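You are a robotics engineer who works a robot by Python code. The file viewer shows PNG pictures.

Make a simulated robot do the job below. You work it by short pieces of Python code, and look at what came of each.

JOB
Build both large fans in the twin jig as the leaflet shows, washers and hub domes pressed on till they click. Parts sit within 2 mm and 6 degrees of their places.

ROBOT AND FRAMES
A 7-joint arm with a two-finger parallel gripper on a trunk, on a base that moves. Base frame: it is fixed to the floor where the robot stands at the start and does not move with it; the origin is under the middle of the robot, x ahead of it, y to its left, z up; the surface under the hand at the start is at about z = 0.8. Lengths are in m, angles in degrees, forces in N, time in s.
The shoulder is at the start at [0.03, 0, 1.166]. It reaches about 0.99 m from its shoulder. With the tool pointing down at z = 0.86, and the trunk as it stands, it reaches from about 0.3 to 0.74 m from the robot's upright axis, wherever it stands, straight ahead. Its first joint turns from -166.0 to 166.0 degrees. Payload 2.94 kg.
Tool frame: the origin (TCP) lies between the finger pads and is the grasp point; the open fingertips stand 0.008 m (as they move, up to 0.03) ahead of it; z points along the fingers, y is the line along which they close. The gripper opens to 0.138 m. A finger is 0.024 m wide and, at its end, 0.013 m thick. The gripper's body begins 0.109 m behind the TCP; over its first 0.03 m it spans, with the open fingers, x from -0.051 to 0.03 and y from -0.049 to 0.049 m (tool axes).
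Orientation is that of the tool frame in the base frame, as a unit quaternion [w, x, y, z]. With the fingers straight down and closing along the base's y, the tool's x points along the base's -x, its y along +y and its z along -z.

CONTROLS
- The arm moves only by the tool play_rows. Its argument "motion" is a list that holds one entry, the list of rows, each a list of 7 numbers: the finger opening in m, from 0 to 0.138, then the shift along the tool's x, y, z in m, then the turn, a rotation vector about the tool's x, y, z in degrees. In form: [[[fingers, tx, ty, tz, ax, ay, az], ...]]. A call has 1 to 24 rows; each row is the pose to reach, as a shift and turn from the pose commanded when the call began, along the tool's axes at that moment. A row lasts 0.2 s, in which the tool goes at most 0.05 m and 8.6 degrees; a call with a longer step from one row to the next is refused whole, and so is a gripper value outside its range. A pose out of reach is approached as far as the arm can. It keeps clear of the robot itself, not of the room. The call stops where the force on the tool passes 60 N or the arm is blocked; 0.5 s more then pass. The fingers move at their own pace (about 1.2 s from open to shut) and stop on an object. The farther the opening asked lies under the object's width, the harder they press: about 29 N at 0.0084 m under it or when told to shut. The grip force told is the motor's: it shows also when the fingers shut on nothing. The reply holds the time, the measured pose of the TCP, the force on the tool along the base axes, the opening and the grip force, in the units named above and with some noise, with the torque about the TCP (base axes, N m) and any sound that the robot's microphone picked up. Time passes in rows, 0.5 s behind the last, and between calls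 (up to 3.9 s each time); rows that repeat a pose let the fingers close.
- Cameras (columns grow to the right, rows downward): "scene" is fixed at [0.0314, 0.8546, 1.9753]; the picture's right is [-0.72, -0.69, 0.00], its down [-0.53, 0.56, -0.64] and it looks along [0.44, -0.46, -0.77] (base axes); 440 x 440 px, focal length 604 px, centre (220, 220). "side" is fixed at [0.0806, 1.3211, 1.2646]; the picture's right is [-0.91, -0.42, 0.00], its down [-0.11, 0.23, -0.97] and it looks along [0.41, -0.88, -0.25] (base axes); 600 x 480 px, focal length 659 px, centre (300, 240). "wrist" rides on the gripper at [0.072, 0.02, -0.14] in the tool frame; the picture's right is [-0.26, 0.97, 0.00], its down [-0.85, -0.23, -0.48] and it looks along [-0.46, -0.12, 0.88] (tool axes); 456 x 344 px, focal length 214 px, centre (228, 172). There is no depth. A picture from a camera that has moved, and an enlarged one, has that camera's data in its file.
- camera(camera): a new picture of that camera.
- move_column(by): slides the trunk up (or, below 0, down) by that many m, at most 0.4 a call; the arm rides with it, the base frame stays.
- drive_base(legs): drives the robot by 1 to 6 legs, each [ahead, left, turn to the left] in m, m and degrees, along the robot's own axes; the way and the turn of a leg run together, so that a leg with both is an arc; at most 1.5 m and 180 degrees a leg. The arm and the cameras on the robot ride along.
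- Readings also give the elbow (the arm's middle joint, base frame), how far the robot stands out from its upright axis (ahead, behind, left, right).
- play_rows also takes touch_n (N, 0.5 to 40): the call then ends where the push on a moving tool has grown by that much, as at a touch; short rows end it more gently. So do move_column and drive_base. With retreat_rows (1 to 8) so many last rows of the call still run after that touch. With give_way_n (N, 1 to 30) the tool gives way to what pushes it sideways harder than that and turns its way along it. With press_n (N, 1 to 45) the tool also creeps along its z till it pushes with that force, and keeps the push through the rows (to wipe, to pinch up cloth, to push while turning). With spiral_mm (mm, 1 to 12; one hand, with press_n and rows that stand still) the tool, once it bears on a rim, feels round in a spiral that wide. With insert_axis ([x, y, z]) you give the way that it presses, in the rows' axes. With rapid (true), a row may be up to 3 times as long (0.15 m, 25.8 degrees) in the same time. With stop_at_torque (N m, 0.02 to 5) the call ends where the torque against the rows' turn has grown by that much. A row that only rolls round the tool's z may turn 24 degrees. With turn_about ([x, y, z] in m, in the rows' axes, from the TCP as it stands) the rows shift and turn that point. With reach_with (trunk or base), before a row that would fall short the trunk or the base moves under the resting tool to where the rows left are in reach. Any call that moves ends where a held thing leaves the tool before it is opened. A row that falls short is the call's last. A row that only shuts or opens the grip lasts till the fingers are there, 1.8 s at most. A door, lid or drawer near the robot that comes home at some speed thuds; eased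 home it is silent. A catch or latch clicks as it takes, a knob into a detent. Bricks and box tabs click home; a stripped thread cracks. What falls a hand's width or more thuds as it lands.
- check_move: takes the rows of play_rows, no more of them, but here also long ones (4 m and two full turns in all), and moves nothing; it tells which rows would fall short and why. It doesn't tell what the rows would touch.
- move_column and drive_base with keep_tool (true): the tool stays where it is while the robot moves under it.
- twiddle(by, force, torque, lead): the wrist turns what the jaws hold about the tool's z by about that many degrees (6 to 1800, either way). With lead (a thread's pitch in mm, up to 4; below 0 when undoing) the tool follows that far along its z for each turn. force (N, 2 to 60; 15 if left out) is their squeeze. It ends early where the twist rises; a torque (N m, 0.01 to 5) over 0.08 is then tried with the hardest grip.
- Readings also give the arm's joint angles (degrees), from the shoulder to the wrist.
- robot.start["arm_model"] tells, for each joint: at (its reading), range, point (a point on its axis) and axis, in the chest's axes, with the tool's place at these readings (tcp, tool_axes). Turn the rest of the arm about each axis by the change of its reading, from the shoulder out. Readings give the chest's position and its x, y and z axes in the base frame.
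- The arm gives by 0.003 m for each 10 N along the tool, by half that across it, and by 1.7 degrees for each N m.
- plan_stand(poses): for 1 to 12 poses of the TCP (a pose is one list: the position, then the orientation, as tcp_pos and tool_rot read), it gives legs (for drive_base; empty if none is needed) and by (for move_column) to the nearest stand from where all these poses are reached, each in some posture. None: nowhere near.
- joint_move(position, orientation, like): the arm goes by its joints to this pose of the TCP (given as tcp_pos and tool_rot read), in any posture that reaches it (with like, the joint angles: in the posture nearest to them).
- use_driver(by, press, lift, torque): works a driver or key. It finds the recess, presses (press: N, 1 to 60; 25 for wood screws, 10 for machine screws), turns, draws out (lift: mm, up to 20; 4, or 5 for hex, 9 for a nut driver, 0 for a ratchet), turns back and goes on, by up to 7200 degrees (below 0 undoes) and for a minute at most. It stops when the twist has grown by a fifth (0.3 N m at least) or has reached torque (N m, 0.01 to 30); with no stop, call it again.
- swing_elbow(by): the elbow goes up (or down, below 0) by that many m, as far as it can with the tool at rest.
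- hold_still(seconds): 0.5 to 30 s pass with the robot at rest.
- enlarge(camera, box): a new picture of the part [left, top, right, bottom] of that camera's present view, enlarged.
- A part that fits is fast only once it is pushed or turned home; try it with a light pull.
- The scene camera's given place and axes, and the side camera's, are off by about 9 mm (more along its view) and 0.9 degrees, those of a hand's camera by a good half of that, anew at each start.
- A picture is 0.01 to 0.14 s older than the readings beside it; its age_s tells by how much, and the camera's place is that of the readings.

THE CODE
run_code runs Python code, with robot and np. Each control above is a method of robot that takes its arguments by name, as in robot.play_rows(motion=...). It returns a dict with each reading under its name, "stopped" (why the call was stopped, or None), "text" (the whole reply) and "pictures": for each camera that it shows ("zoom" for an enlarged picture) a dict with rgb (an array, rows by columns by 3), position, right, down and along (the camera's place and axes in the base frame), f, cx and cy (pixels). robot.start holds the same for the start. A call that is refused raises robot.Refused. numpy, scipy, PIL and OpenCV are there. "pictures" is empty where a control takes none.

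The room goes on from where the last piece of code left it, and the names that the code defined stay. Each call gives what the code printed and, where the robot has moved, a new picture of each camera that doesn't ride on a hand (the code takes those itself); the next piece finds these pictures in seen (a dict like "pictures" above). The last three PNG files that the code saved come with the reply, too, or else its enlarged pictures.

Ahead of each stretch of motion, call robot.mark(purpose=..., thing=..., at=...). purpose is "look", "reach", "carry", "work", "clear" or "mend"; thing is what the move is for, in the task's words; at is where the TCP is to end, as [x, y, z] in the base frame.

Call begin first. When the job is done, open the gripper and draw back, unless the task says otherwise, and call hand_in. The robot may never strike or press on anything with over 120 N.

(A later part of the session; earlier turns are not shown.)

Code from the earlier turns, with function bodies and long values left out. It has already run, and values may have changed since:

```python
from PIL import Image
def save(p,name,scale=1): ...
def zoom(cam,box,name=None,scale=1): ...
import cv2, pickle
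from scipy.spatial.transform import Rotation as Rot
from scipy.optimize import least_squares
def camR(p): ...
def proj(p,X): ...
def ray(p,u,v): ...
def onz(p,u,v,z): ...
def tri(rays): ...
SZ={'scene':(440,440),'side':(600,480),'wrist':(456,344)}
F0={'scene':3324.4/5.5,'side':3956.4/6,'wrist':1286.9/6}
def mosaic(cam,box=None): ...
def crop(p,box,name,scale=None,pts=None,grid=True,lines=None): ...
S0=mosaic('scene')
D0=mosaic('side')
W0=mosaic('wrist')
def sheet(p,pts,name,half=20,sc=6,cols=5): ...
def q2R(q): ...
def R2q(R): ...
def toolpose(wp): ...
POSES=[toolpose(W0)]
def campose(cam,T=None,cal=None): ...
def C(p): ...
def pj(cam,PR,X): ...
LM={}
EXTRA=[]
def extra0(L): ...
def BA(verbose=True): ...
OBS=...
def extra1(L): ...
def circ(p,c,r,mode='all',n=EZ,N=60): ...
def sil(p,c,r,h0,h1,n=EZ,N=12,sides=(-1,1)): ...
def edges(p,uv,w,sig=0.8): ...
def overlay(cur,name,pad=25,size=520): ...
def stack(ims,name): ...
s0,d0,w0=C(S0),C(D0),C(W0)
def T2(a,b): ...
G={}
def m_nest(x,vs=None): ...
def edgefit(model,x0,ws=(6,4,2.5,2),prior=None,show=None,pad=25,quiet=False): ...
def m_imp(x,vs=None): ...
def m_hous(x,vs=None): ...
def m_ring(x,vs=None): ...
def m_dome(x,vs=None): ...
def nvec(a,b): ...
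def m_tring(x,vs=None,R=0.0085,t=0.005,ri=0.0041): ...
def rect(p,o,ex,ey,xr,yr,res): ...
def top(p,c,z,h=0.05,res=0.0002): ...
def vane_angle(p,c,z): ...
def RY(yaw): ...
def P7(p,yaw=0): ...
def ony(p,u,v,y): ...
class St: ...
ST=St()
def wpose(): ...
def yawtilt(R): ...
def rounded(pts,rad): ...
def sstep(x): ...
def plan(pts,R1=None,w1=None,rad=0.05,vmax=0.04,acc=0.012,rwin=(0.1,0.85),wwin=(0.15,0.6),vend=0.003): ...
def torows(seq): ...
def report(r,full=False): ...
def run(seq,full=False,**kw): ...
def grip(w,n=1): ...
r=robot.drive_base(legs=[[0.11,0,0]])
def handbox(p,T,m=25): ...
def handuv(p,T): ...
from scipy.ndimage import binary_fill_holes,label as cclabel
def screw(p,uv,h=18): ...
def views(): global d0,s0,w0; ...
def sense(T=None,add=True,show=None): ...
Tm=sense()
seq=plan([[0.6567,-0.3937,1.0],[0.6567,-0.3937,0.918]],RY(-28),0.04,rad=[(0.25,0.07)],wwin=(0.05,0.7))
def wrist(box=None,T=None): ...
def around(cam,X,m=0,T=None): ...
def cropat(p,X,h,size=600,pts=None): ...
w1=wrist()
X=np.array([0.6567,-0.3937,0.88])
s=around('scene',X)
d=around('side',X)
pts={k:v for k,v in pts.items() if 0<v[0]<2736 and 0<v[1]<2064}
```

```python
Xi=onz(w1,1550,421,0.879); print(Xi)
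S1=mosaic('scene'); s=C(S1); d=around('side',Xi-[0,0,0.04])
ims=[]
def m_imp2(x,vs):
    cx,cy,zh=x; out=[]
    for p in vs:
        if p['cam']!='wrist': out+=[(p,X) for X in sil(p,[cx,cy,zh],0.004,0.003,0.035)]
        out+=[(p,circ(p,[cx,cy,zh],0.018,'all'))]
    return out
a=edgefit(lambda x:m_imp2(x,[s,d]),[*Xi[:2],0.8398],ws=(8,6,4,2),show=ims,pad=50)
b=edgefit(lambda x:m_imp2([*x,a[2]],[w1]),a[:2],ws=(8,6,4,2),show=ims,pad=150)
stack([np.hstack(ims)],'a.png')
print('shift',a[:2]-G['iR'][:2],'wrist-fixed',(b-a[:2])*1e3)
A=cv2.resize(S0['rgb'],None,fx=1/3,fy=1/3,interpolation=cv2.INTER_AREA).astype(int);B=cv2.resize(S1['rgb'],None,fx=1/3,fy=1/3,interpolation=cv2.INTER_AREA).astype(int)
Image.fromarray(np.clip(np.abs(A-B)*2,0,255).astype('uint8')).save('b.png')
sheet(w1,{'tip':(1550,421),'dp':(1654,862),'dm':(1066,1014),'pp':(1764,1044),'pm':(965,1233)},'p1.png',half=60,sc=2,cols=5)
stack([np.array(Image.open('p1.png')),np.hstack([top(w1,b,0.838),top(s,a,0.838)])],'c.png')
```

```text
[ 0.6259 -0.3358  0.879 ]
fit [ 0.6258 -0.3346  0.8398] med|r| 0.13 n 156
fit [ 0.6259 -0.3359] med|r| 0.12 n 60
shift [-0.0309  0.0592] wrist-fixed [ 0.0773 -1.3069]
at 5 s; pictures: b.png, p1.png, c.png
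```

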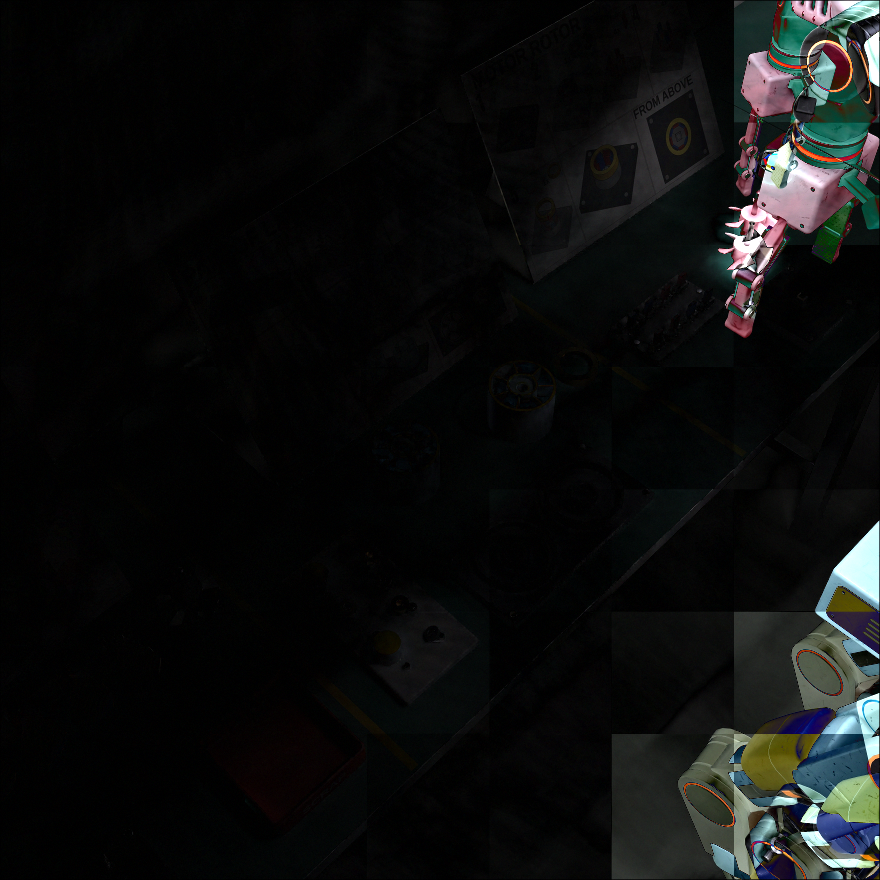

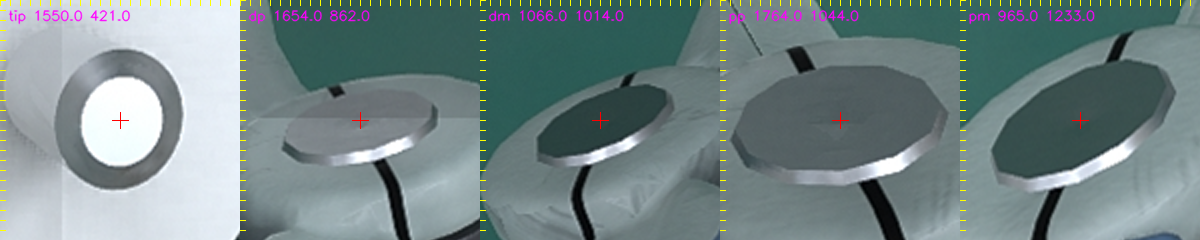

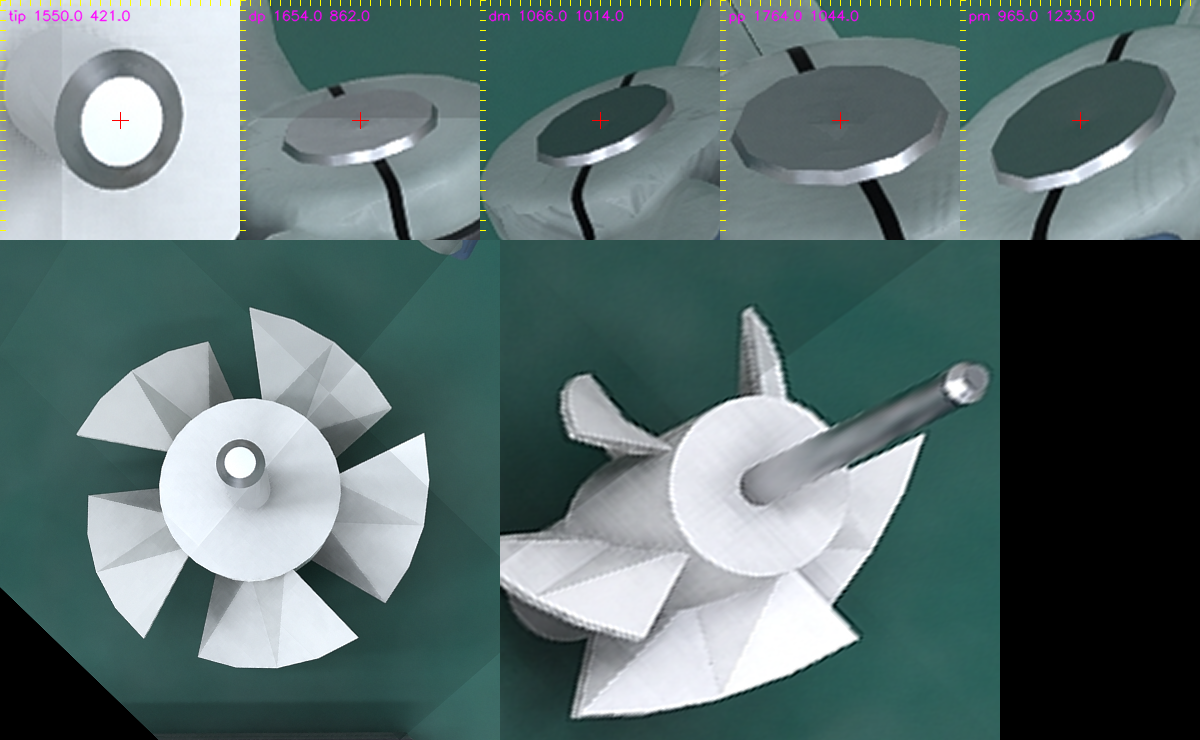

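```python
i=len(POSES)-1
for p in (s,d,w1):
    c=edgefit(lambda x:[(p,circ(p,[*x,0.8398],0.018,'all'))],a[:2] if p is not w1 else b,ws=(3,2),quiet=True)
    uv=proj(p,[*c,0.8398])[0]; OBS.append((p['cam'],i,'Ihub',uv[0],uv[1],0.4 if p is not w1 else .7))
OBS+=[('wrist',i,'Rfr',1121.1,223.2,.8),
('wrist',i,'Hdp4',1654.5,863,1.5),('wrist',i,'Hdm4',1067.5,1013.5,1.5),('wrist',i,'Hpp4',1762,1041.5,2),('wrist',i,'Hpm4',966,1230.5,2),
('scene',i,'Hdp4',2243.6,527.6,.6),('scene',i,'Hpp4',2259.2,454.8,.6),('scene',i,'Hdm4',2380,498.8,.6),('side',i,'Hdp4',2172.8,1159,.6),('side',i,'Hdm4',2282,1143,.6)]
LM['Hpm4']=np.array([0.0132,-0.035,-0.048])
def extra2(L):
    r=[]
    for a,b in [('Hdp4','Hdm4'),('Hpp4','Hpm4')]:
        r+=[(L[a][0]-L[b][0])/1e-4,(L[a][1]+L[b][1])/2e-4,(L[a][2]-L[b][2])/2e-4,(L[a][0]-L[a[:3]][0])/1e-4]
    r+=[(L['Hdp4'][0]-L['Hpp4'][0])/1e-4,(L['Hdp'][0]-L['Hpp'][0])/1e-4]
    return r
EXTRA.append(extra2)
BA(); views()
Tm=sense(add=False); w1['T']=Tm; w1=C(w1); s=C(s); d=C(d)
a=edgefit(lambda x:m_imp2(x,[s,d]),a,ws=(8,6,4,2)); b=edgefit(lambda x:m_imp2([*x,a[2]],[w1]),a[:2],ws=(8,6,4,2))
for uvs,uvd in [((2128+522/2.5,424+355/2.5),(2054+513/2.5,1095+326/2.5)),((2128+461/2.5,424+277/2.5),(2054+418/2.5,1095+304/2.5))]:
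    X=tri([ray(s,*uvs),ray(d,*uvd)])[0]; print('tip corner in tool',(X-Tm[0])@Tm[1])
Image.fromarray(np.zeros((8,8,3),np.uint8)).save('a.png')
```

```text
rms 0.34586249054320284 worst [(('scene', 2, 'Hpp4'), array([-0. ,  1.4])), (('scene', 0, 'Hpp'), array([-1.3, -0.8])), (('side', 0, 'Hpp'), array([1. , 0.2])), (('wrist', 0, 'Hpm'), array([-0. , -0.9]))]
scene [-0.2177  1.0331  7.2841] [0.7996 0.9133 0.6125] sd [1.4925 1.6192 2.2353]
side [ 5.2909 -3.9623 -2.0551] [ 0.3247 -0.4966  0.6082] sd [1.7426 2.4731 1.3761]
wrist [-0.9253 -1.855   1.2174] [ 0.5032  0.0965 -0.4938] sd [0.2826 0.2274 1.0608]
H1 [-0.021   0.0478 -0.1655] [0.2  0.28 1.06]
H2 [ 0.021   0.0478 -0.1655] [0.19 0.28 1.06]
H3 [-0.021   0.0477 -0.1234] [0.21 0.26 1.04]
H4 [ 0.021   0.0477 -0.1234] [0.2  0.26 1.04]
Hdm [ 0.0133 -0.0828 -0.0303] [0.28 0.28 1.04]
Hdm4 [ 0.0134 -0.034  -0.0085] [0.28 0.15 1.05]
Hdp [ 0.0133  0.0827 -0.0302] [0.26 0.23 1.04]
Hdp4 [ 0.0134  0.0341 -0.0085] [0.27 0.15 1.05]
Hpm [ 0.0133 -0.0837 -0.0702] [0.29 0.36 1.04]
Hpm4 [ 0.0134 -0.0348 -0.0486] [0.28 0.19 1.07]
Hpp [ 0.0134  0.0837 -0.0701] [0.26 0.36 1.05]
Hpp4 [ 0.0134  0.0348 -0.0487] [0.27 0.17 1.06]
Ht1 [-0.0119 -0.0705  0.0077] [0.46 1.05 1.05]
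Ht2 [ 0.0121 -0.0703  0.0073] [0.46 1.06 1.04]
Ihub [ 0.6263 -0.3359  0.8395] [0.55 0.49 1.15]
Jfl [0.5656 0.3143 0.8137] [0.82 0.87 1.18]
Jfr [0.5665 0.0801 0.8137] [0.67 0.56 1.18]
Jnl [0.4654 0.3139 0.8136] [0.81 0.87 1.18]
Jnr [0.4664 0.0797 0.8137] [0.63 0.56 1.18]
Ktl [ 0.9577 -0.1042  1.0652] [0.83 0.76 1.21]
Lil [0.7848 0.3732 0.8113] [1.   1.01 1.24]
Lir [ 0.7839 -0.0291  0.811 ] [0.74 0.59 1.22]
Ltl [0.9313 0.3823 1.0653] [1.08 1.   1.22]
Ltr [ 0.9302 -0.038   1.0652] [0.82 0.73 1.2 ]
M1 [ 0.6324 -0.1077  0.8096] [0.6  0.49 1.19]
Rfr [ 0.5655 -0.3635  0.8156] [0.56 0.51 1.16]
Rnl [ 0.4709 -0.2696  0.8156] [0.54 0.5  1.16]
Rnr [ 0.4713 -0.3637  0.8156] [0.57 0.58 1.16]
Y1 [ 0.4209 -0.0652  0.7998] [0.59 0.49 1.21]
Y2 [0.4185 0.5084 0.7998] [1.   1.13 1.21]
0 [ 0.0921 -0.4707 -0.1978] [-0.0717 -0.0576  0.0025]
1 [-0.073   0.2863  0.7444] [-0.0018 -0.0016  0.0074]
2 [-0.0431  0.1671 -0.4705] [ 0.0706  0.0025 -0.0318]
  hand seen 8 [ 0.6567 -0.3945  0.9178] minus cmd mm [-0.02 -0.82 -0.22] yaw -28.14 [0.16 0.16] maxres 0.6
fit [ 0.6261 -0.3355  0.8397] med|r| 0.12 n 156
fit [ 0.6263 -0.3362] med|r| 0.11 n 60
tip corner in tool [ 0.012 -0.022  0.029]
tip corner in tool [-0.0122 -0.0212  0.029 ]
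at 5 s; pictures: a.png
```

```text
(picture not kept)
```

```python
G['iR'][:2]=[0.6263,-0.336]
tg=np.array([0.6263,-0.336+0.0006,0.881])
robot.mark(purpose='reach',thing='right fan impeller',at=list(map(float,tg)))
run(plan([[tg[0],tg[1],0.920],tg],RY(-28),0.028,rad=0.02,wwin=(0.7,0.95),vmax=0.025))
Tm=sense()
X=np.array([*G['iR'][:2],0.85]); w1=around('wrist',X,45); d=around('side',X)
ims=[]; b=edgefit(lambda x:[(w1,circ(w1,[*x,0.8397],0.018,(-60,60))),(w1,circ(w1,[*x,0.8397],0.018,(150,210)))],G['iR'][:2],ws=(8,6,4,2),show=ims,pad=150)
print('shaft in tool',(np.array([*b,0.865])-Tm[0])@Tm[1])
stack([np.hstack(ims+[cropat(d,X,150,520)])],'a.png')
```

```text
{'t': 6.8, 'stopped': None, 'tcp_pos': [0.6275, -0.3369, 0.8815], 'wrist_force': [0.0, -0.1, 0.0], 'wrist_torque': [0.01, 0.0, -0.03], 'width': 0.0281, 'grasp_force': 0.1}
  > joints allow a turn about the tool's z of: [210.0, -200.0]
  cmd [ 0.6263 -0.3354  0.881 ] cam-cmd mm [ 1.13 -1.65 -0.84] yaw,tilt -28.16 [ 0.18 -0.08]
  hand seen 8 [ 0.627  -0.3356  0.8812] minus cmd mm [ 0.66 -0.23  0.2 ] yaw -28.2 [ 0.17 -0.11] maxres 0.5
fit [ 0.6259 -0.3357] med|r| 0.25 n 20
shaft in tool [ 0.0008 -0.0005  0.0162]
at 7 s; pictures: scene, side, a.png
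```

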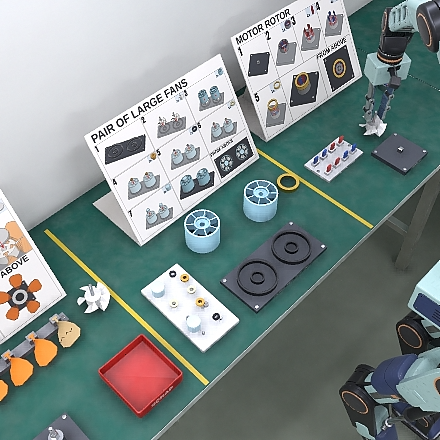

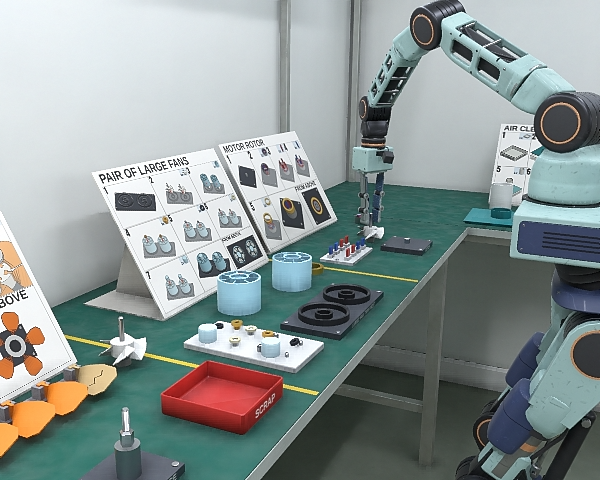

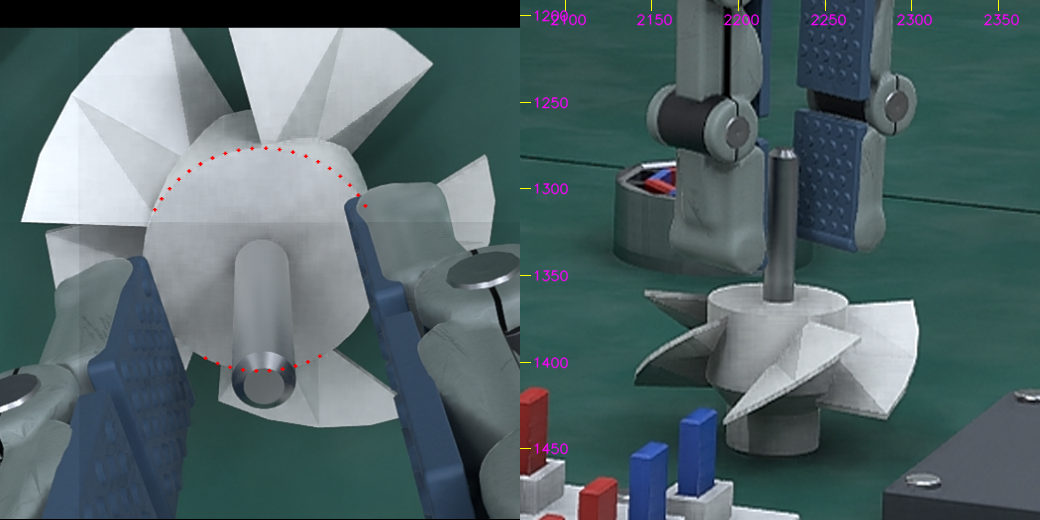

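```python
grip(0.0)
robot.mark(purpose='carry',thing='right fan impeller',at=[0.5162,0.137,0.893])
run(plan([ST.p+[0,0,0.09],ST.p+[-0.02,0.05,0.09]],rad=0.04,rwin=(0.4,1)))
Tm=sense()
def axis_pt(x): return np.array(x[:3]),nvec(x[3]*100,x[4]*100)
def m_imp5(x,vs,top=False):
    c,n=axis_pt(x); out=[]   # c = foot centre
    for p in vs:
        if p['cam']=='side':
            out+=[(p,circ(p,c+n*0.04,0.018,'all',n))]+[(p,X) for X in sil(p,c,0.004,0.042,0.075 if top else 0.049,n)]
            if not top: out+=[(p,X) for X in sil(p,c,0.012,0.002,0.009,n)]+[(p,circ(p,c+n*0.0013,0.012,'front',n))]
        elif p['cam']=='scene':
            out+=[(p,circ(p,c+n*0.04,0.018,'all' if top else (-100,100),n))]
            if top: out+=[(p,X) for X in sil(p,c,0.004,0.042,0.075,n)]
        else: out+=[(p,circ(p,c+n*0.04,0.018,(-70,70),n))]
    return out
def show_axis(x,Tm=None,h=0):
    c,n=axis_pt(x); print('  centre',c,'tilt deg',np.degrees(n[:2]).round(2), '' if Tm is None else ('in tool',((c+n*h-Tm[0])@Tm[1]*1e3).round(2)))
X=Tm[0]-[0,0,0.0815]; s=around('scene',X+[0,0,0.04]); d=around('side',X+[0,0,0.04]); w1=around('wrist',X+[0,0,0.04],45)
ims=[]; x=edgefit(lambda x:m_imp5(x,[s,d,w1]),[*X,0,0],ws=(8,6,4,2),show=ims,pad=70); show_axis(x,Tm); stack(ims,'a.png')
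```

```text
{'t': 7.5, 'stopped': None, 'tcp_pos': [0.6276, -0.3368, 0.8813], 'wrist_force': [0.1, 0.4, 0.0], 'wrist_torque': [0.0, -0.06, -0.03], 'width': 0.0079, 'grasp_force': 28.6}
  > mean force: [0.27, 0.18, 0.02]
  > joints allow a turn about the tool's z of: [210.0, -200.0]
  cmd [ 0.6263 -0.3354  0.881 ] cam-cmd mm [ 1.24 -1.64 -1.05] yaw,tilt -28.16 [ 0.18 -0.09]
{'t': 9.4, 'stopped': None, 'tcp_pos': [0.6082, -0.2859, 0.972], 'wrist_force': [-0.6, -0.8, -0.4], 'wrist_torque': [-0.01, -0.01, -0.01], 'width': 0.0079, 'grasp_force': 29.0}
  > joints allow a turn about the tool's z of: [220.0, -210.0]
  cmd [ 0.6063 -0.2854  0.971 ] cam-cmd mm [ 1.35 -0.34 -0.06] yaw,tilt -28.11 [ 0.07 -0.1 ]
  hand seen 8 [ 0.6081 -0.2853  0.9715] minus cmd mm [1.85 0.07 0.51] yaw -28.18 [ 0.13 -0.13] maxres 0.7
fit [ 0.6069 -0.2854  0.891   0.      0.0001] med|r| 0.16 n 171
  centre [ 0.6069 -0.2854  0.891 ] tilt deg [0.14 0.68] ('in tool', array([ 0.79, -0.76, 80.55]))
at 9 s; pictures: scene, side, a.png
```

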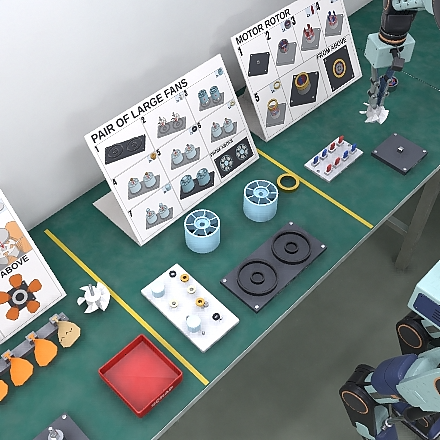

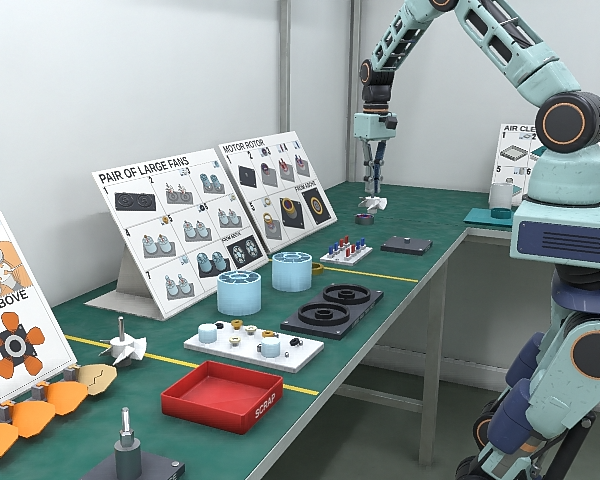

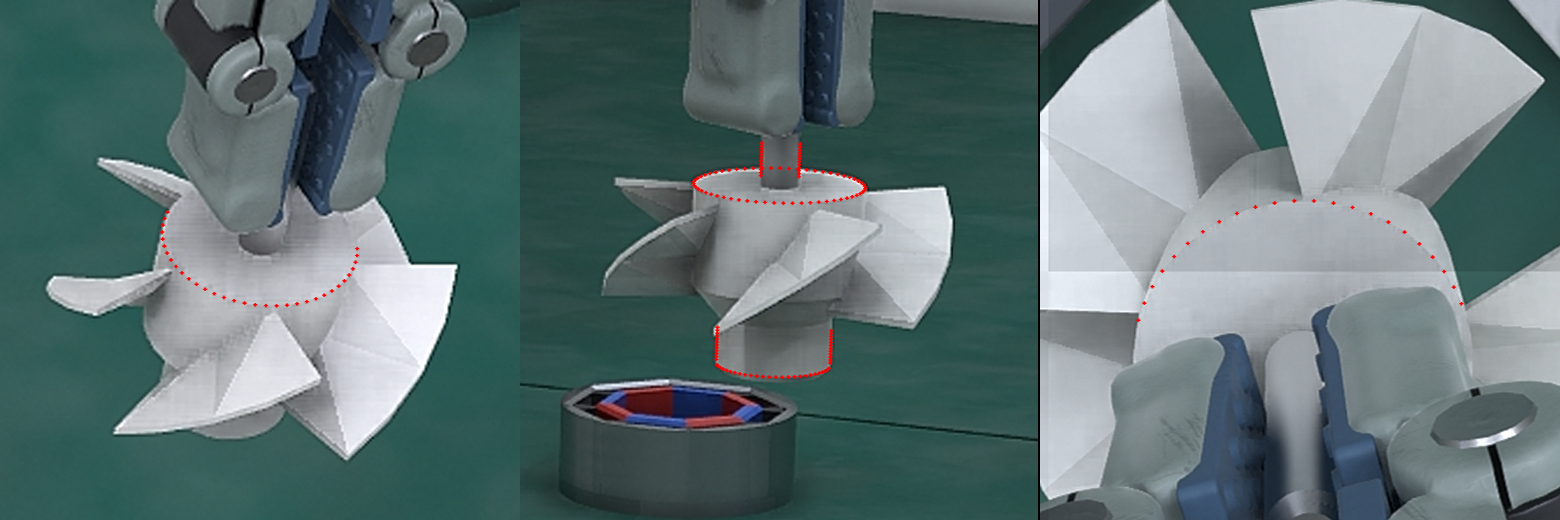

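```python
for k in ['nL','nR']: G[k]=edgefit(m_nest,G[k],ws=(4,3,2.5))
err=ST.Tm[0]-ST.p
r=robot.drive_base(legs=[[0,0.28,0]]); ST.r=r; ST.T=report(r,True); Tm=sense()
ST.p=Tm[0]-err; ST.R=RY(-28+(yawtilt(Tm[1])[0]+28.18))
tg=np.array([G['nR'][0],G['nR'][1],0.8218+0.006])-RY(19)@np.array([0.0008,-0.0005,0.0812])
print(tg)
run(plan([[tg[0],tg[1],0.968],tg],RY(19),rad=[(0.08,0.04)],rwin=(0,0.8)))
Tm=sense()
X=Tm[0]-[0,0,0.0812]; s=around('scene',X+[0,0,0.02]); d=around('side',X+[0,0,0.04]); w1=wrist([60,0,456,230])
ims=[]; x=edgefit(lambda x:m_imp5(x,[s,d]),[*X,0,0],ws=(8,6,4,2),show=ims,pad=70); show_axis(x,Tm); print('off nest',(x[:2]-G['nR'][:2])*1e3)
pts={k:proj(w1,LM[k])[0] for k in LM if k[0] in 'JRM'}; pts={k:v for k,v in pts.items() if 0<v[0]<2736 and 0<v[1]<2064}; sheet(w1,pts,'b.png',half=40,sc=4,cols=4)
stack(ims+[np.array(Image.open('b.png'))],'b.png')
crop(w1,[360,0,2736,1380],'c.png',0.5,np.vstack([proj(w1,x) for p,x in m_nest(G['nL'],[w1])]))
```

```text
fit [0.5157 0.2571 0.8216 0.017  0.0123 0.8201 0.048  0.0425 0.8236 0.8216 0.8117] med|r| 0.01 n 662
fit [0.5162 0.137  0.8216 0.017  0.0123 0.8201 0.048  0.0425 0.8237 0.8216 0.8117] med|r| 0.02 n 650
t: 12.3
tcp_pos: [0.609, 0.0, 0.9724]
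tool_rot: [-0.002, 0.242, 0.97, -0.001]
wrist_force: [0.3, 0.9, -0.7]
wrist_torque: [0.0, -0.01, -0.01]
width: 0.0079
grasp_force: 28.5
joint angles: [14.2, 40.8, -24.8, 88.7, 19.5, 55.0, -16.9]
elbow: [0.3853, 0.2043, 1.4203]
trunk travel left (down, up): [-0.387, 0.067]
robot x, y, heading: [0.109, 0.2853, 0.2]
stands out: [0.553, 0.283, 0.283, 0.341]
chest position: [0.1086, 0.2836, 1.1675]
chest axes: [[1.0, 0.0016, 0.0], [-0.0016, 1.0, -0.0005], [0.0, 0.0005, 1.0]]
  cmd [ 0.6063 -0.2854  0.971 ] cam-cmd mm [  1.01 286.58   1.15] yaw,tilt -27.86 [ 0.1  -0.06]
  hand seen 8 [0.6085 0.0003 0.9716] minus cmd mm [  2.19 285.74   0.63] yaw -27.95 [ 0.18 -0.01] maxres 1.0
[0.5168 0.1378 0.909 ]
{'t': 15.1, 'stopped': None, 'tcp_pos': [0.521, 0.1363, 0.9108], 'wrist_force': [-0.2, -0.3, -0.5], 'wrist_torque': [-0.01, 0.05, 0.01], 'width': 0.0079, 'grasp_force': 29.1}
  > joints allow a turn about the tool's z of: [270.0, -190.0]
  cmd [0.5168 0.1378 0.909 ] cam-cmd mm [ 3.7  -0.81  2.02] yaw,tilt 18.75 [ 0.07 -0.11]
  hand seen 8 [0.521  0.1378 0.9095] minus cmd mm [4.25 0.05 0.48] yaw 18.74 [ 0.15 -0.1 ] maxres 0.7
fit [ 0.5198  0.1375  0.8288 -0.      0.    ] med|r| 0.16 n 147
  centre [0.5198 0.1375 0.8288] tilt deg [-0.22  0.27] ('in tool', array([ 1.06, -0.12, 80.66]))
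off nest [3.6684 0.4668]
at 15 s; pictures: scene, side, b.png, c.png
```

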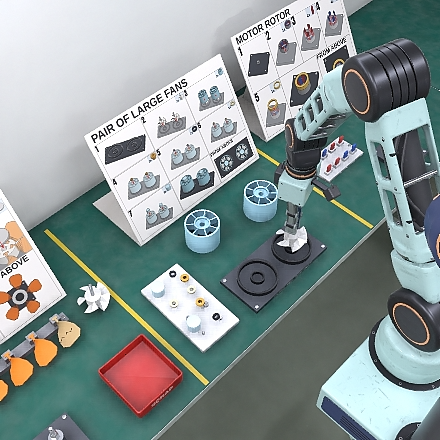

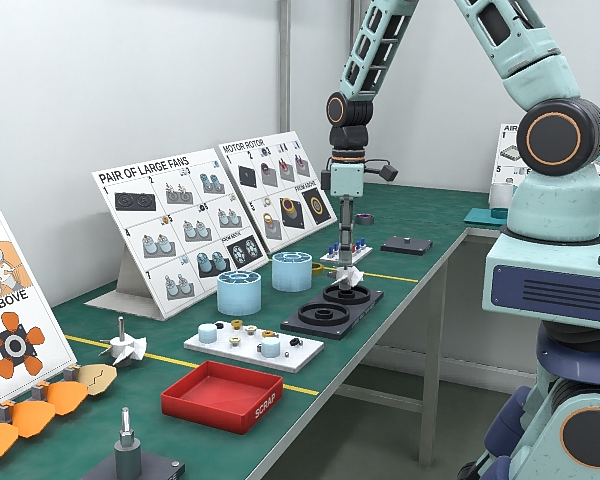

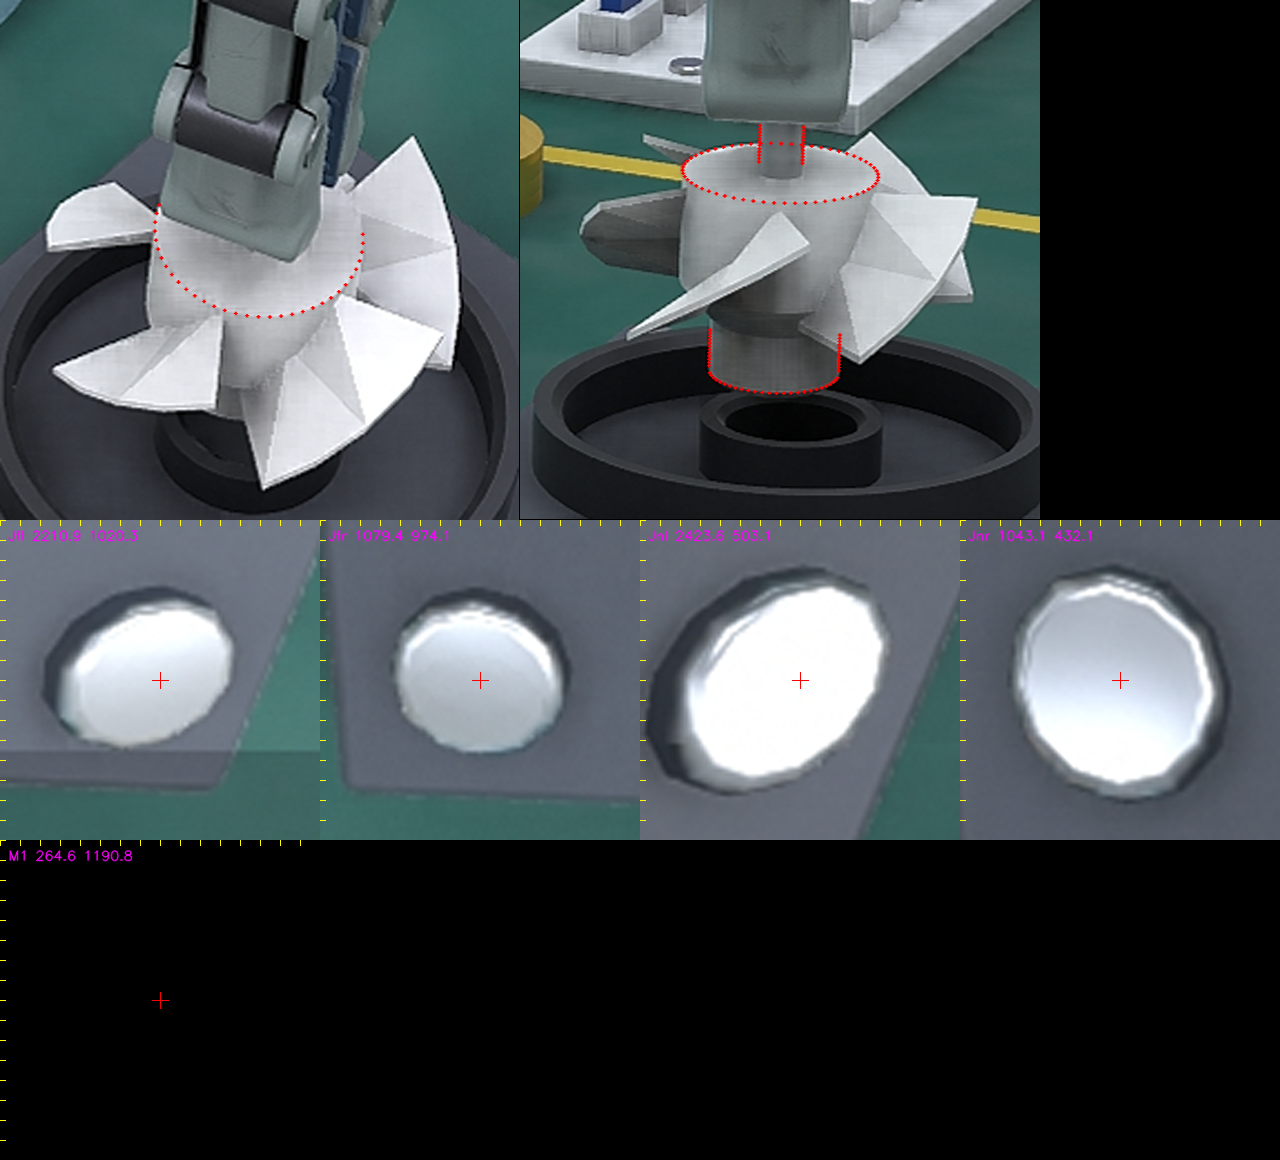

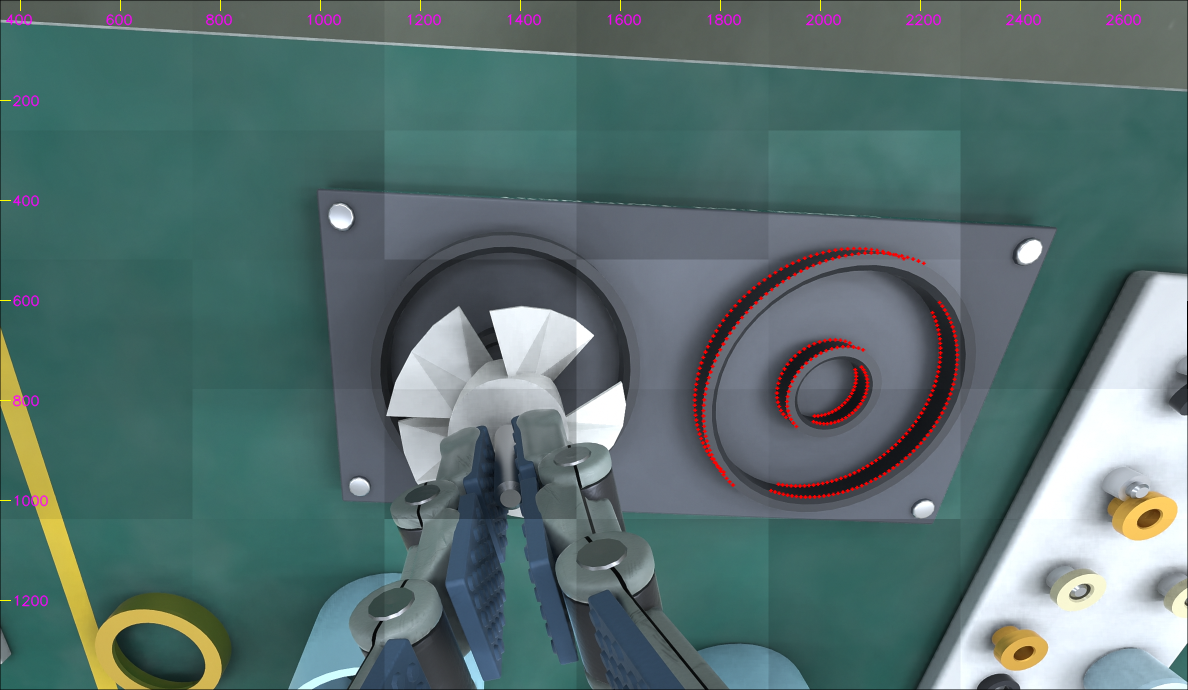

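```python
i=len(POSES)-1
for k,o in {'Jfl':(-1.5,-.25),'Jfr':(-.25,1.5),'Jnl':(-2.5,1.5),'Jnr':(-1.5,1.5)}.items(): OBS.append(('wrist',i,k,pts[k][0]+o[0],pts[k][1]+o[1],0.8))
DRIFT=[]
def rebase(rot=False):
    DRIFT.append((ST.p.copy(),ST.Tm[0].copy(),yawtilt(ST.R)[0])); ST.p=ST.Tm[0].copy()
    if rot: ST.R=ST.Tm[1].copy()
rebase()
dx=np.r_[G['nR'][:2]-x[:2],0]; p0=ST.p.copy()
seq=[(p0+dx*f-[0,0,z],ST.R,0.) for f,z in [(0.5,0.0012),(0.9,0.003),(1,0.0055),(1,0.009),(1,0.0125),(1,0.0155),(1,0.017),(1,0.018)]]
run(seq,touch_n=6); Tm=sense()
X=Tm[0]-[0,0,0.0807]; s=around('scene',X+[0,0,0.02]); d=around('side',X+[0,0,0.04])
def m_impseat(x,vs):
    c,n=axis_pt(x); out=[]
    for p in vs:
        if p['cam']=='side': out+=[(p,circ(p,c+n*0.04,0.018,'all',n))]+[(p,X) for X in sil(p,c,0.004,0.042,0.049,n)]
        else: out+=[(p,circ(p,c+n*0.04,0.018,(-100,100),n))]
    return out
ims=[]; x=edgefit(lambda x:m_impseat([*x,0,0],[s,d]),X,ws=(8,6,4,2),show=ims,pad=90); print('off nest',(x[:2]-G['nR'][:2])*1e3); stack(ims,'a.png')
```

```text
{'t': 17.0, 'stopped': None, 'tcp_pos': [0.5158, 0.1365, 0.893], 'wrist_force': [2.4, -0.4, 1.8], 'wrist_torque': [-0.03, -0.13, 0.0], 'width': 0.0079, 'grasp_force': 29.7}
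  > joints allow a turn about the tool's z of: [270.0, -190.0]
  cmd [0.5173 0.1373 0.8915] cam-cmd mm [-2.49  0.65  1.11] yaw,tilt 18.83 [-0.06 -0.12]
  hand seen 8 [0.5163 0.1364 0.8924] minus cmd mm [-1.02 -0.97  0.91] yaw 18.78 [-0.02 -0.14] maxres 1.3
fit [0.5151 0.1366 0.8118] med|r| 0.42 n 102
off nest [-1.0622 -0.4651]
at 17 s; pictures: scene, side, a.png
```

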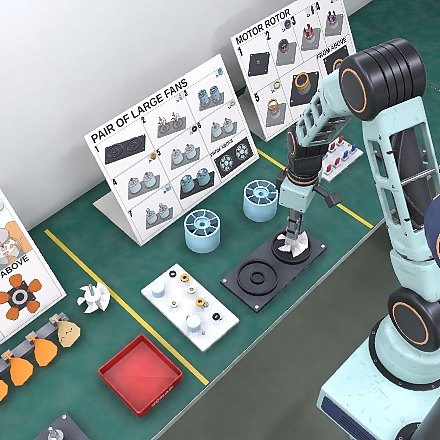

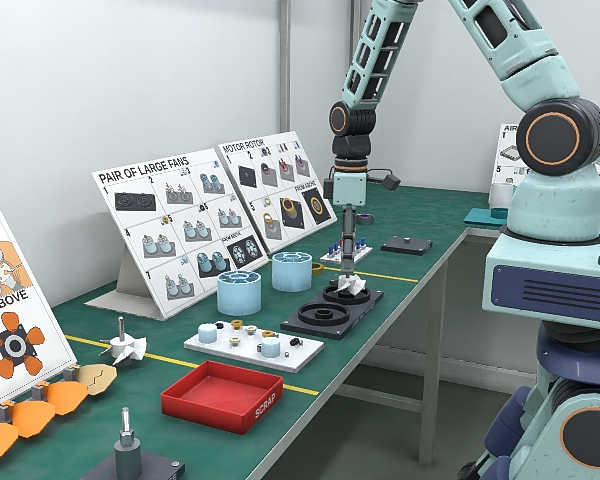

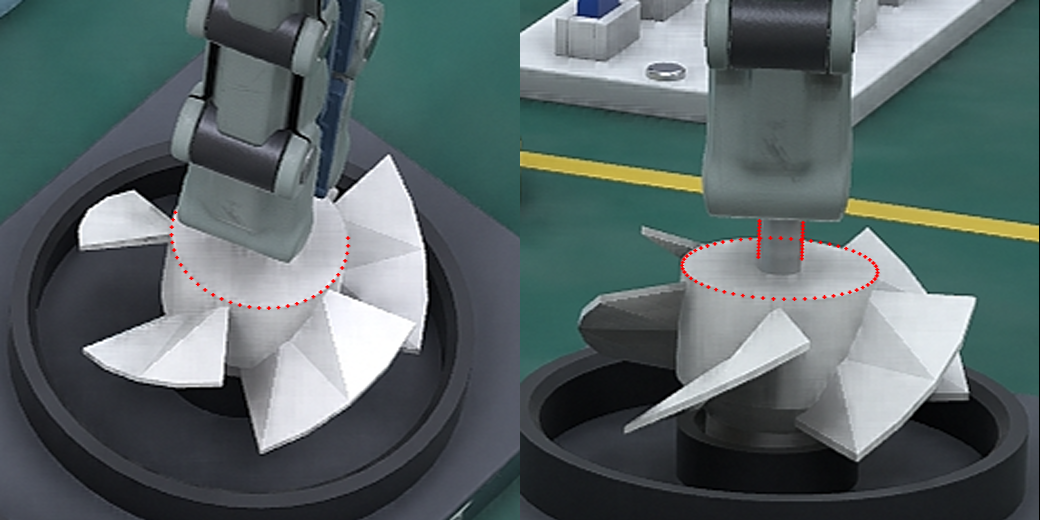

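```python
def L(v): return [round(float(a),4) for a in v]
BA(False); views()
for k in ['nL','nR']: G[k]=edgefit(m_nest,G[k],ws=(4,3,2.5))
G['iL']=edgefit(m_imp,G['iL'],ws=(5,3,2.5))
robot.mark(purpose='clear',thing='right fan impeller',at=L(ST.p))
grip(0.03); sense(); rebase()
tg=np.array([*G['iL'][:2],0.918])+[0.002,0.001,0]
robot.mark(purpose='reach',thing='left fan impeller',at=L([*G['iL'][:2],0.881]))
seq=plan([ST.p+[0,0,0.075],tg+[0,0,0.045],tg],RY(19),rad=[(0.04,0.1),(0.12,0.035)])
print(len(seq),robot.check_move(motion=[torows(seq)])['text'])
run(seq); Tm=sense()
X=np.array([*G['iL'][:2],0.84]); s=around('scene',X); d=around('side',X); w1=around('wrist',X,35)
ims=[]; a=edgefit(lambda x:m_imp2(x,[s,d]),X,ws=(8,6,4,2),show=ims,pad=50); b=edgefit(lambda x:m_imp2([*x,a[2]],[w1]),a[:2],ws=(8,6,4,2),show=ims,pad=100)
X=np.array([*G['nR'][:2],0.8118]); s2=around('scene',X+[0,0,0.04]); d2=around('side',X+[0,0,0.04]); im2=[]
x=edgefit(lambda x:m_imp5(x,[s2,d2],True),[*X,0,0],ws=(6,4,2),show=im2,pad=80); show_axis(x)
stack([np.hstack(ims)]+im2,'a.png')
```

```text
rms 0.3688402893685524 worst [(('scene', 2, 'Hpp4'), array([-0.1,  1.4])), (('scene', 0, 'Hpp'), array([-1.4, -0.8])), (('side', 0, 'Hpp'), array([1. , 0.3])), (('wrist', 0, 'Hpm'), array([ 0. , -0.9]))]
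scene [-0.789   0.7594  7.2772] [0.7891 0.9224 0.6396] sd [1.2234 1.1875 1.827 ]
side [ 4.4155 -4.5431 -1.2478] [ 0.3452 -0.4657  0.616 ] sd [1.2327 1.6913 1.2946]
wrist [-0.89   -1.8773  1.1567] [ 0.4985  0.0865 -0.4943] sd [0.2659 0.2134 1.0479]
fit [0.5153 0.2569 0.822  0.017  0.0123 0.8205 0.0481 0.0425 0.824  0.822  0.8121] med|r| 0.01 n 662
fit [0.5159 0.1368 0.822  0.017  0.0123 0.8205 0.048  0.0425 0.824  0.822  0.8121] med|r| 0.01 n 649
fit [0.733  0.5583 0.8784 0.004  0.84   0.0181 0.012  0.8014] med|r| 0.25 n 206
{'t': 17.7, 'stopped': None, 'tcp_pos': [0.5154, 0.1374, 0.8925], 'wrist_force': [0.5, 0.0, 0.8], 'wrist_torque': [0.02, 0.01, 0.0], 'width': 0.0296, 'grasp_force': 0.1}
  > mean force: [0.37, -0.39, 0.38]
  > joints allow a turn about the tool's z of: [270.0, -190.0]
  cmd [0.5173 0.1373 0.8915] cam-cmd mm [-1.56 -0.3  -0.59] yaw,tilt 18.75 [-0.15 -0.02]
  hand seen 8 [0.515  0.1371 0.8927] minus cmd mm [-2.33 -0.25  1.19] yaw 18.75 [-0.08 -0.02] maxres 0.5
18 every row is in reach
{'t': 21.8, 'stopped': None, 'tcp_pos': [0.7369, 0.5569, 0.9199], 'wrist_force': [-0.2, -0.9, 0.2], 'wrist_torque': [0.0, 0.01, 0.02], 'width': 0.0296, 'grasp_force': 0.0}
  > joints allow a turn about the tool's z of: [190.0, -190.0]
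  cmd [0.735  0.5593 0.918 ] cam-cmd mm [ 1.62  0.4  -0.52] yaw,tilt 18.93 [ 0.02 -0.07]
  hand seen 8 [0.7364 0.5593 0.9186] minus cmd mm [1.37 0.03 0.58] yaw 18.82 [ 0.03 -0.04] maxres 3.5
fit [0.7331 0.5583 0.84  ] med|r| 0.26 n 149
fit [0.7331 0.5584] med|r| 0.10 n 56
fit [ 0.5159  0.1364  0.8119 -0.      0.    ] med|r| 0.20 n 109
  centre [0.5159 0.1364 0.8119] tilt deg [-0.15  0.08]
at 22 s; pictures: scene, side, a.png
```

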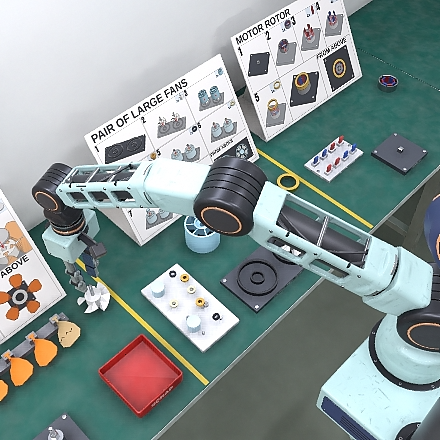

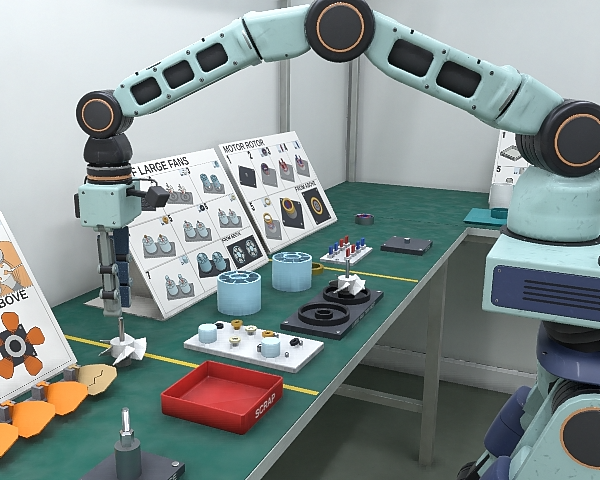

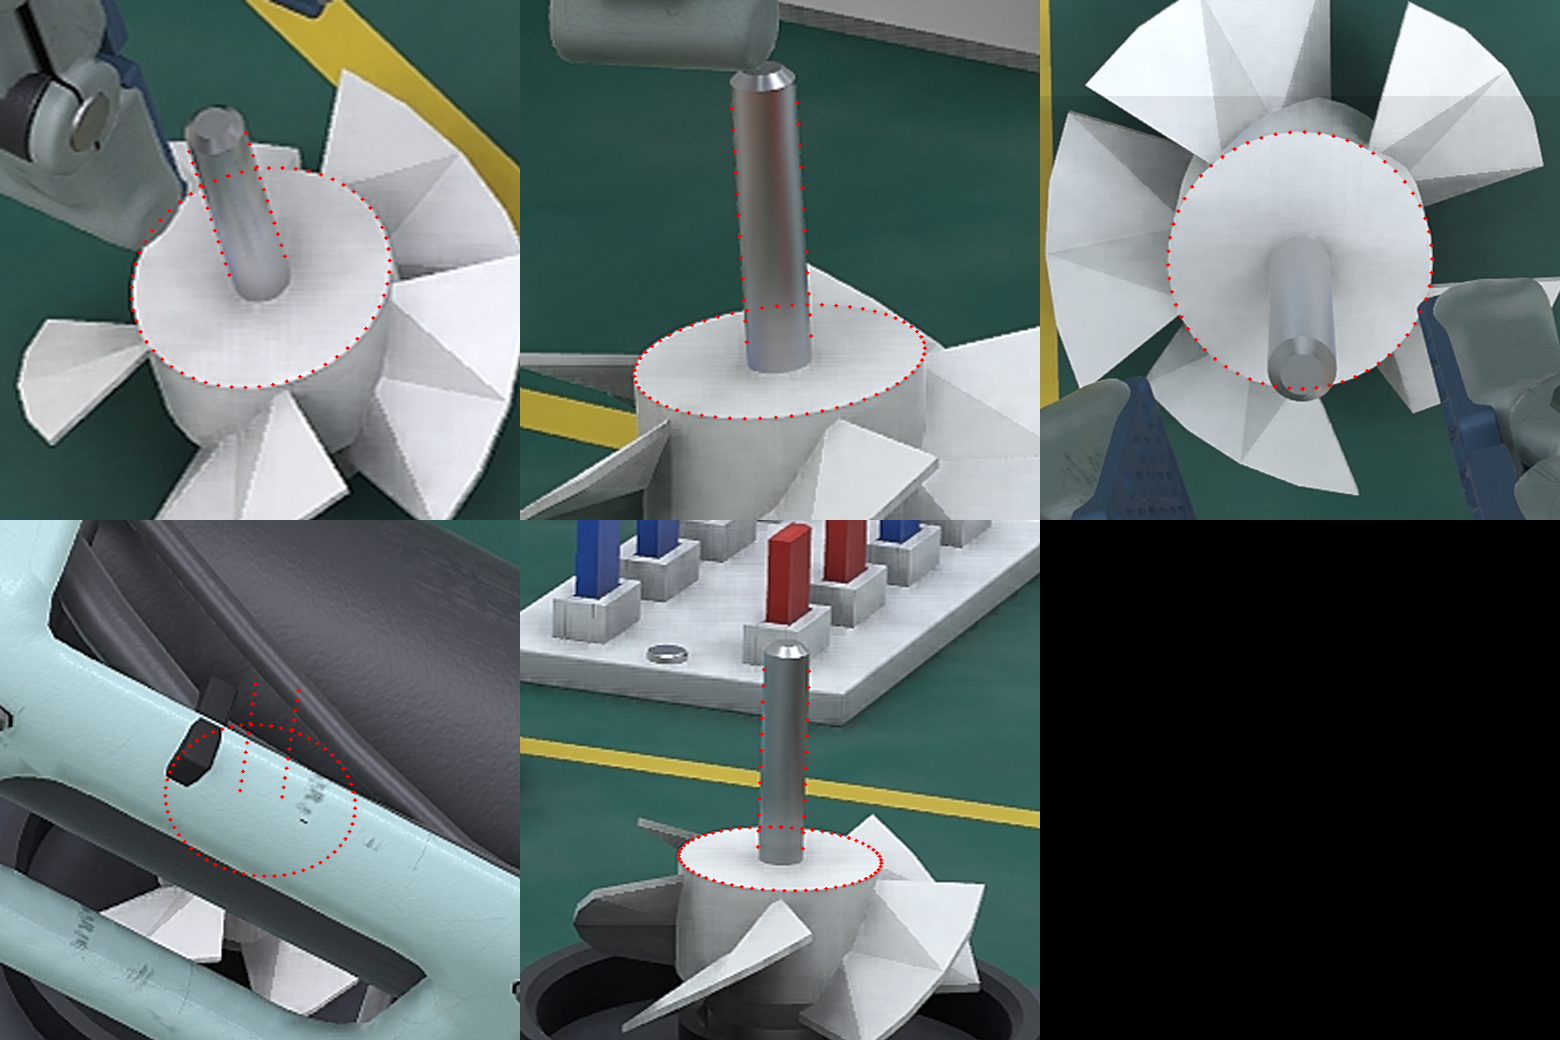

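```python
i=len(POSES)-1
for p in (s,d,w1):
    c=edgefit(lambda x:[(p,circ(p,[*x,0.84],0.018,'all'))],a[:2],ws=(3,2),quiet=True)
    uv=proj(p,[*c,0.84])[0]; OBS.append((p['cam'],i,'Ihub2',uv[0],uv[1],0.4 if p is not w1 else .7))
rebase()
tg=np.array([*a[:2],0.881])
run(plan([[tg[0],tg[1],0.903],tg],rad=0.01,vmax=0.015)); Tm=sense()
print('shaft in tool',((np.array([*a[:2],0.865])-Tm[0])@Tm[1]*1e3).round(2))
w1=around('wrist',np.array([*a[:2],0.86])); Image.fromarray(cropat(w1,np.array([*a[:2],0.86]),165,400)).save('a.png')
```

```text
{'t': 22.9, 'stopped': None, 'tcp_pos': [0.7342, 0.5561, 0.8805], 'wrist_force': [-0.1, 0.1, 0.6], 'wrist_torque': [0.01, 0.01, 0.01], 'width': 0.0296, 'grasp_force': 0.0}
  > joints allow a turn about the tool's z of: [190.0, -200.0]
  cmd [0.7331 0.5583 0.881 ] cam-cmd mm [ 1.66 -1.49 -0.93] yaw,tilt 18.9 [-0.06  0.01]
  hand seen 8 [0.7342 0.558  0.8801] minus cmd mm [ 1.15 -0.27 -0.89] yaw 18.82 [0.01 0.01] maxres 5.9
shaft in tool [ 1.    0.62 15.11]
at 23 s; pictures: scene, side, a.png
```

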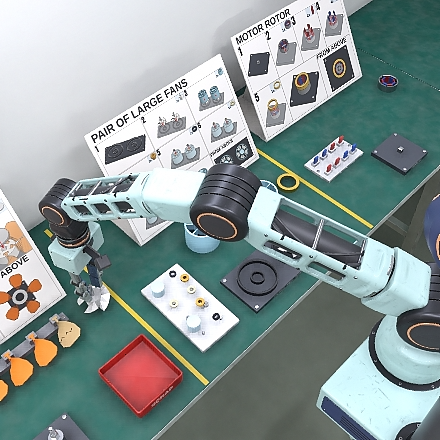

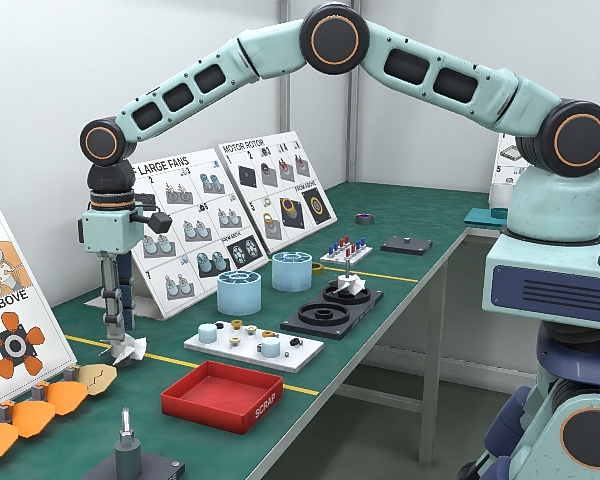

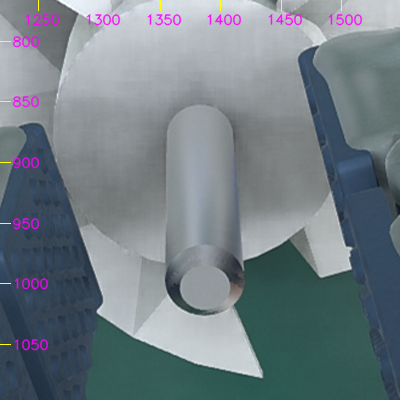

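```python
grip(0.0)
robot.mark(purpose='carry',thing='left fan impeller',at=L([*G['nL'][:2],0.892]))
tg=np.array([G['nL'][0],G['nL'][1],0.822+0.006])-RY(-22.5)@np.array([0.001,0,0.0800])-[0.0015,0,0]
run(plan([ST.p+[0,0,0.085],[tg[0],tg[1],0.966],tg],RY(-22.5),rad=[(0.06,0.1),(0.1,0.04)]))
Tm=sense()
def pure(): return ST.p-sum(b-a for a,b,_ in DRIFT)
print('seen - pure',(Tm[0]-pure())*1e3)
X=Tm[0]-[0,0,0.08]; s=around('scene',X+[0,0,0.02]); d=around('side',X+[0,0,0.04]); w1=wrist([0,0,380,230])
ims=[]; x=edgefit(lambda x:m_imp5(x,[s,d,w1]),[*X,0,0],ws=(8,6,4,2),show=ims,pad=70); show_axis(x,Tm); print('off nest',(x[:2]-G['nL'][:2])*1e3)
pts={k:proj(w1,LM[k])[0] for k in LM if k[0] in 'J'}; pts={k:v for k,v in pts.items() if 0<v[0]<2736 and 0<v[1]<2064}; sheet(w1,pts,'b.png',half=40,sc=4,cols=4)
stack(ims+[np.array(Image.open('b.png'))],'b.png')
```

```text
{'t': 23.7, 'stopped': None, 'tcp_pos': [0.7342, 0.5563, 0.8806], 'wrist_force': [0.1, 0.3, 0.0], 'wrist_torque': [0.03, 0.02, -0.01], 'width': 0.008, 'grasp_force': 28.5}
  > mean force: [-0.01, 0.11, 0.01]
  > joints allow a turn about the tool's z of: [190.0, -200.0]
  cmd [0.7331 0.5583 0.881 ] cam-cmd mm [ 1.64 -1.25 -0.88] yaw,tilt 18.91 [-0.09 -0.01]
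{'t': 27.4, 'stopped': None, 'tcp_pos': [0.5125, 0.2566, 0.9075], 'wrist_force': [-0.2, 0.1, -1.4], 'wrist_torque': [-0.01, 0.0, -0.01], 'width': 0.008, 'grasp_force': 28.5}
  > joints allow a turn about the tool's z of: [210.0, -250.0]
  cmd [0.5147 0.2565 0.908 ] cam-cmd mm [-2.24  0.74 -2.7 ] yaw,tilt -22.57 [0.31 0.01]
  hand seen 7 [0.5123 0.2566 0.9063] minus cmd mm [-2.46  0.04 -1.7 ] yaw -22.58 [0.27 0.01] maxres 1.2
seen - pure [ 0.8356 -0.1144  0.5492]
fit [ 0.5114  0.2571  0.8267 -0.     -0.    ] med|r| 0.20 n 159
  centre [0.5114 0.2571 0.8267] tilt deg [-0.06 -0.23] ('in tool', array([ 0.68,  0.3 , 79.62]))
off nest [-3.9232  0.1768]
at 27 s; pictures: scene, side, b.png
```

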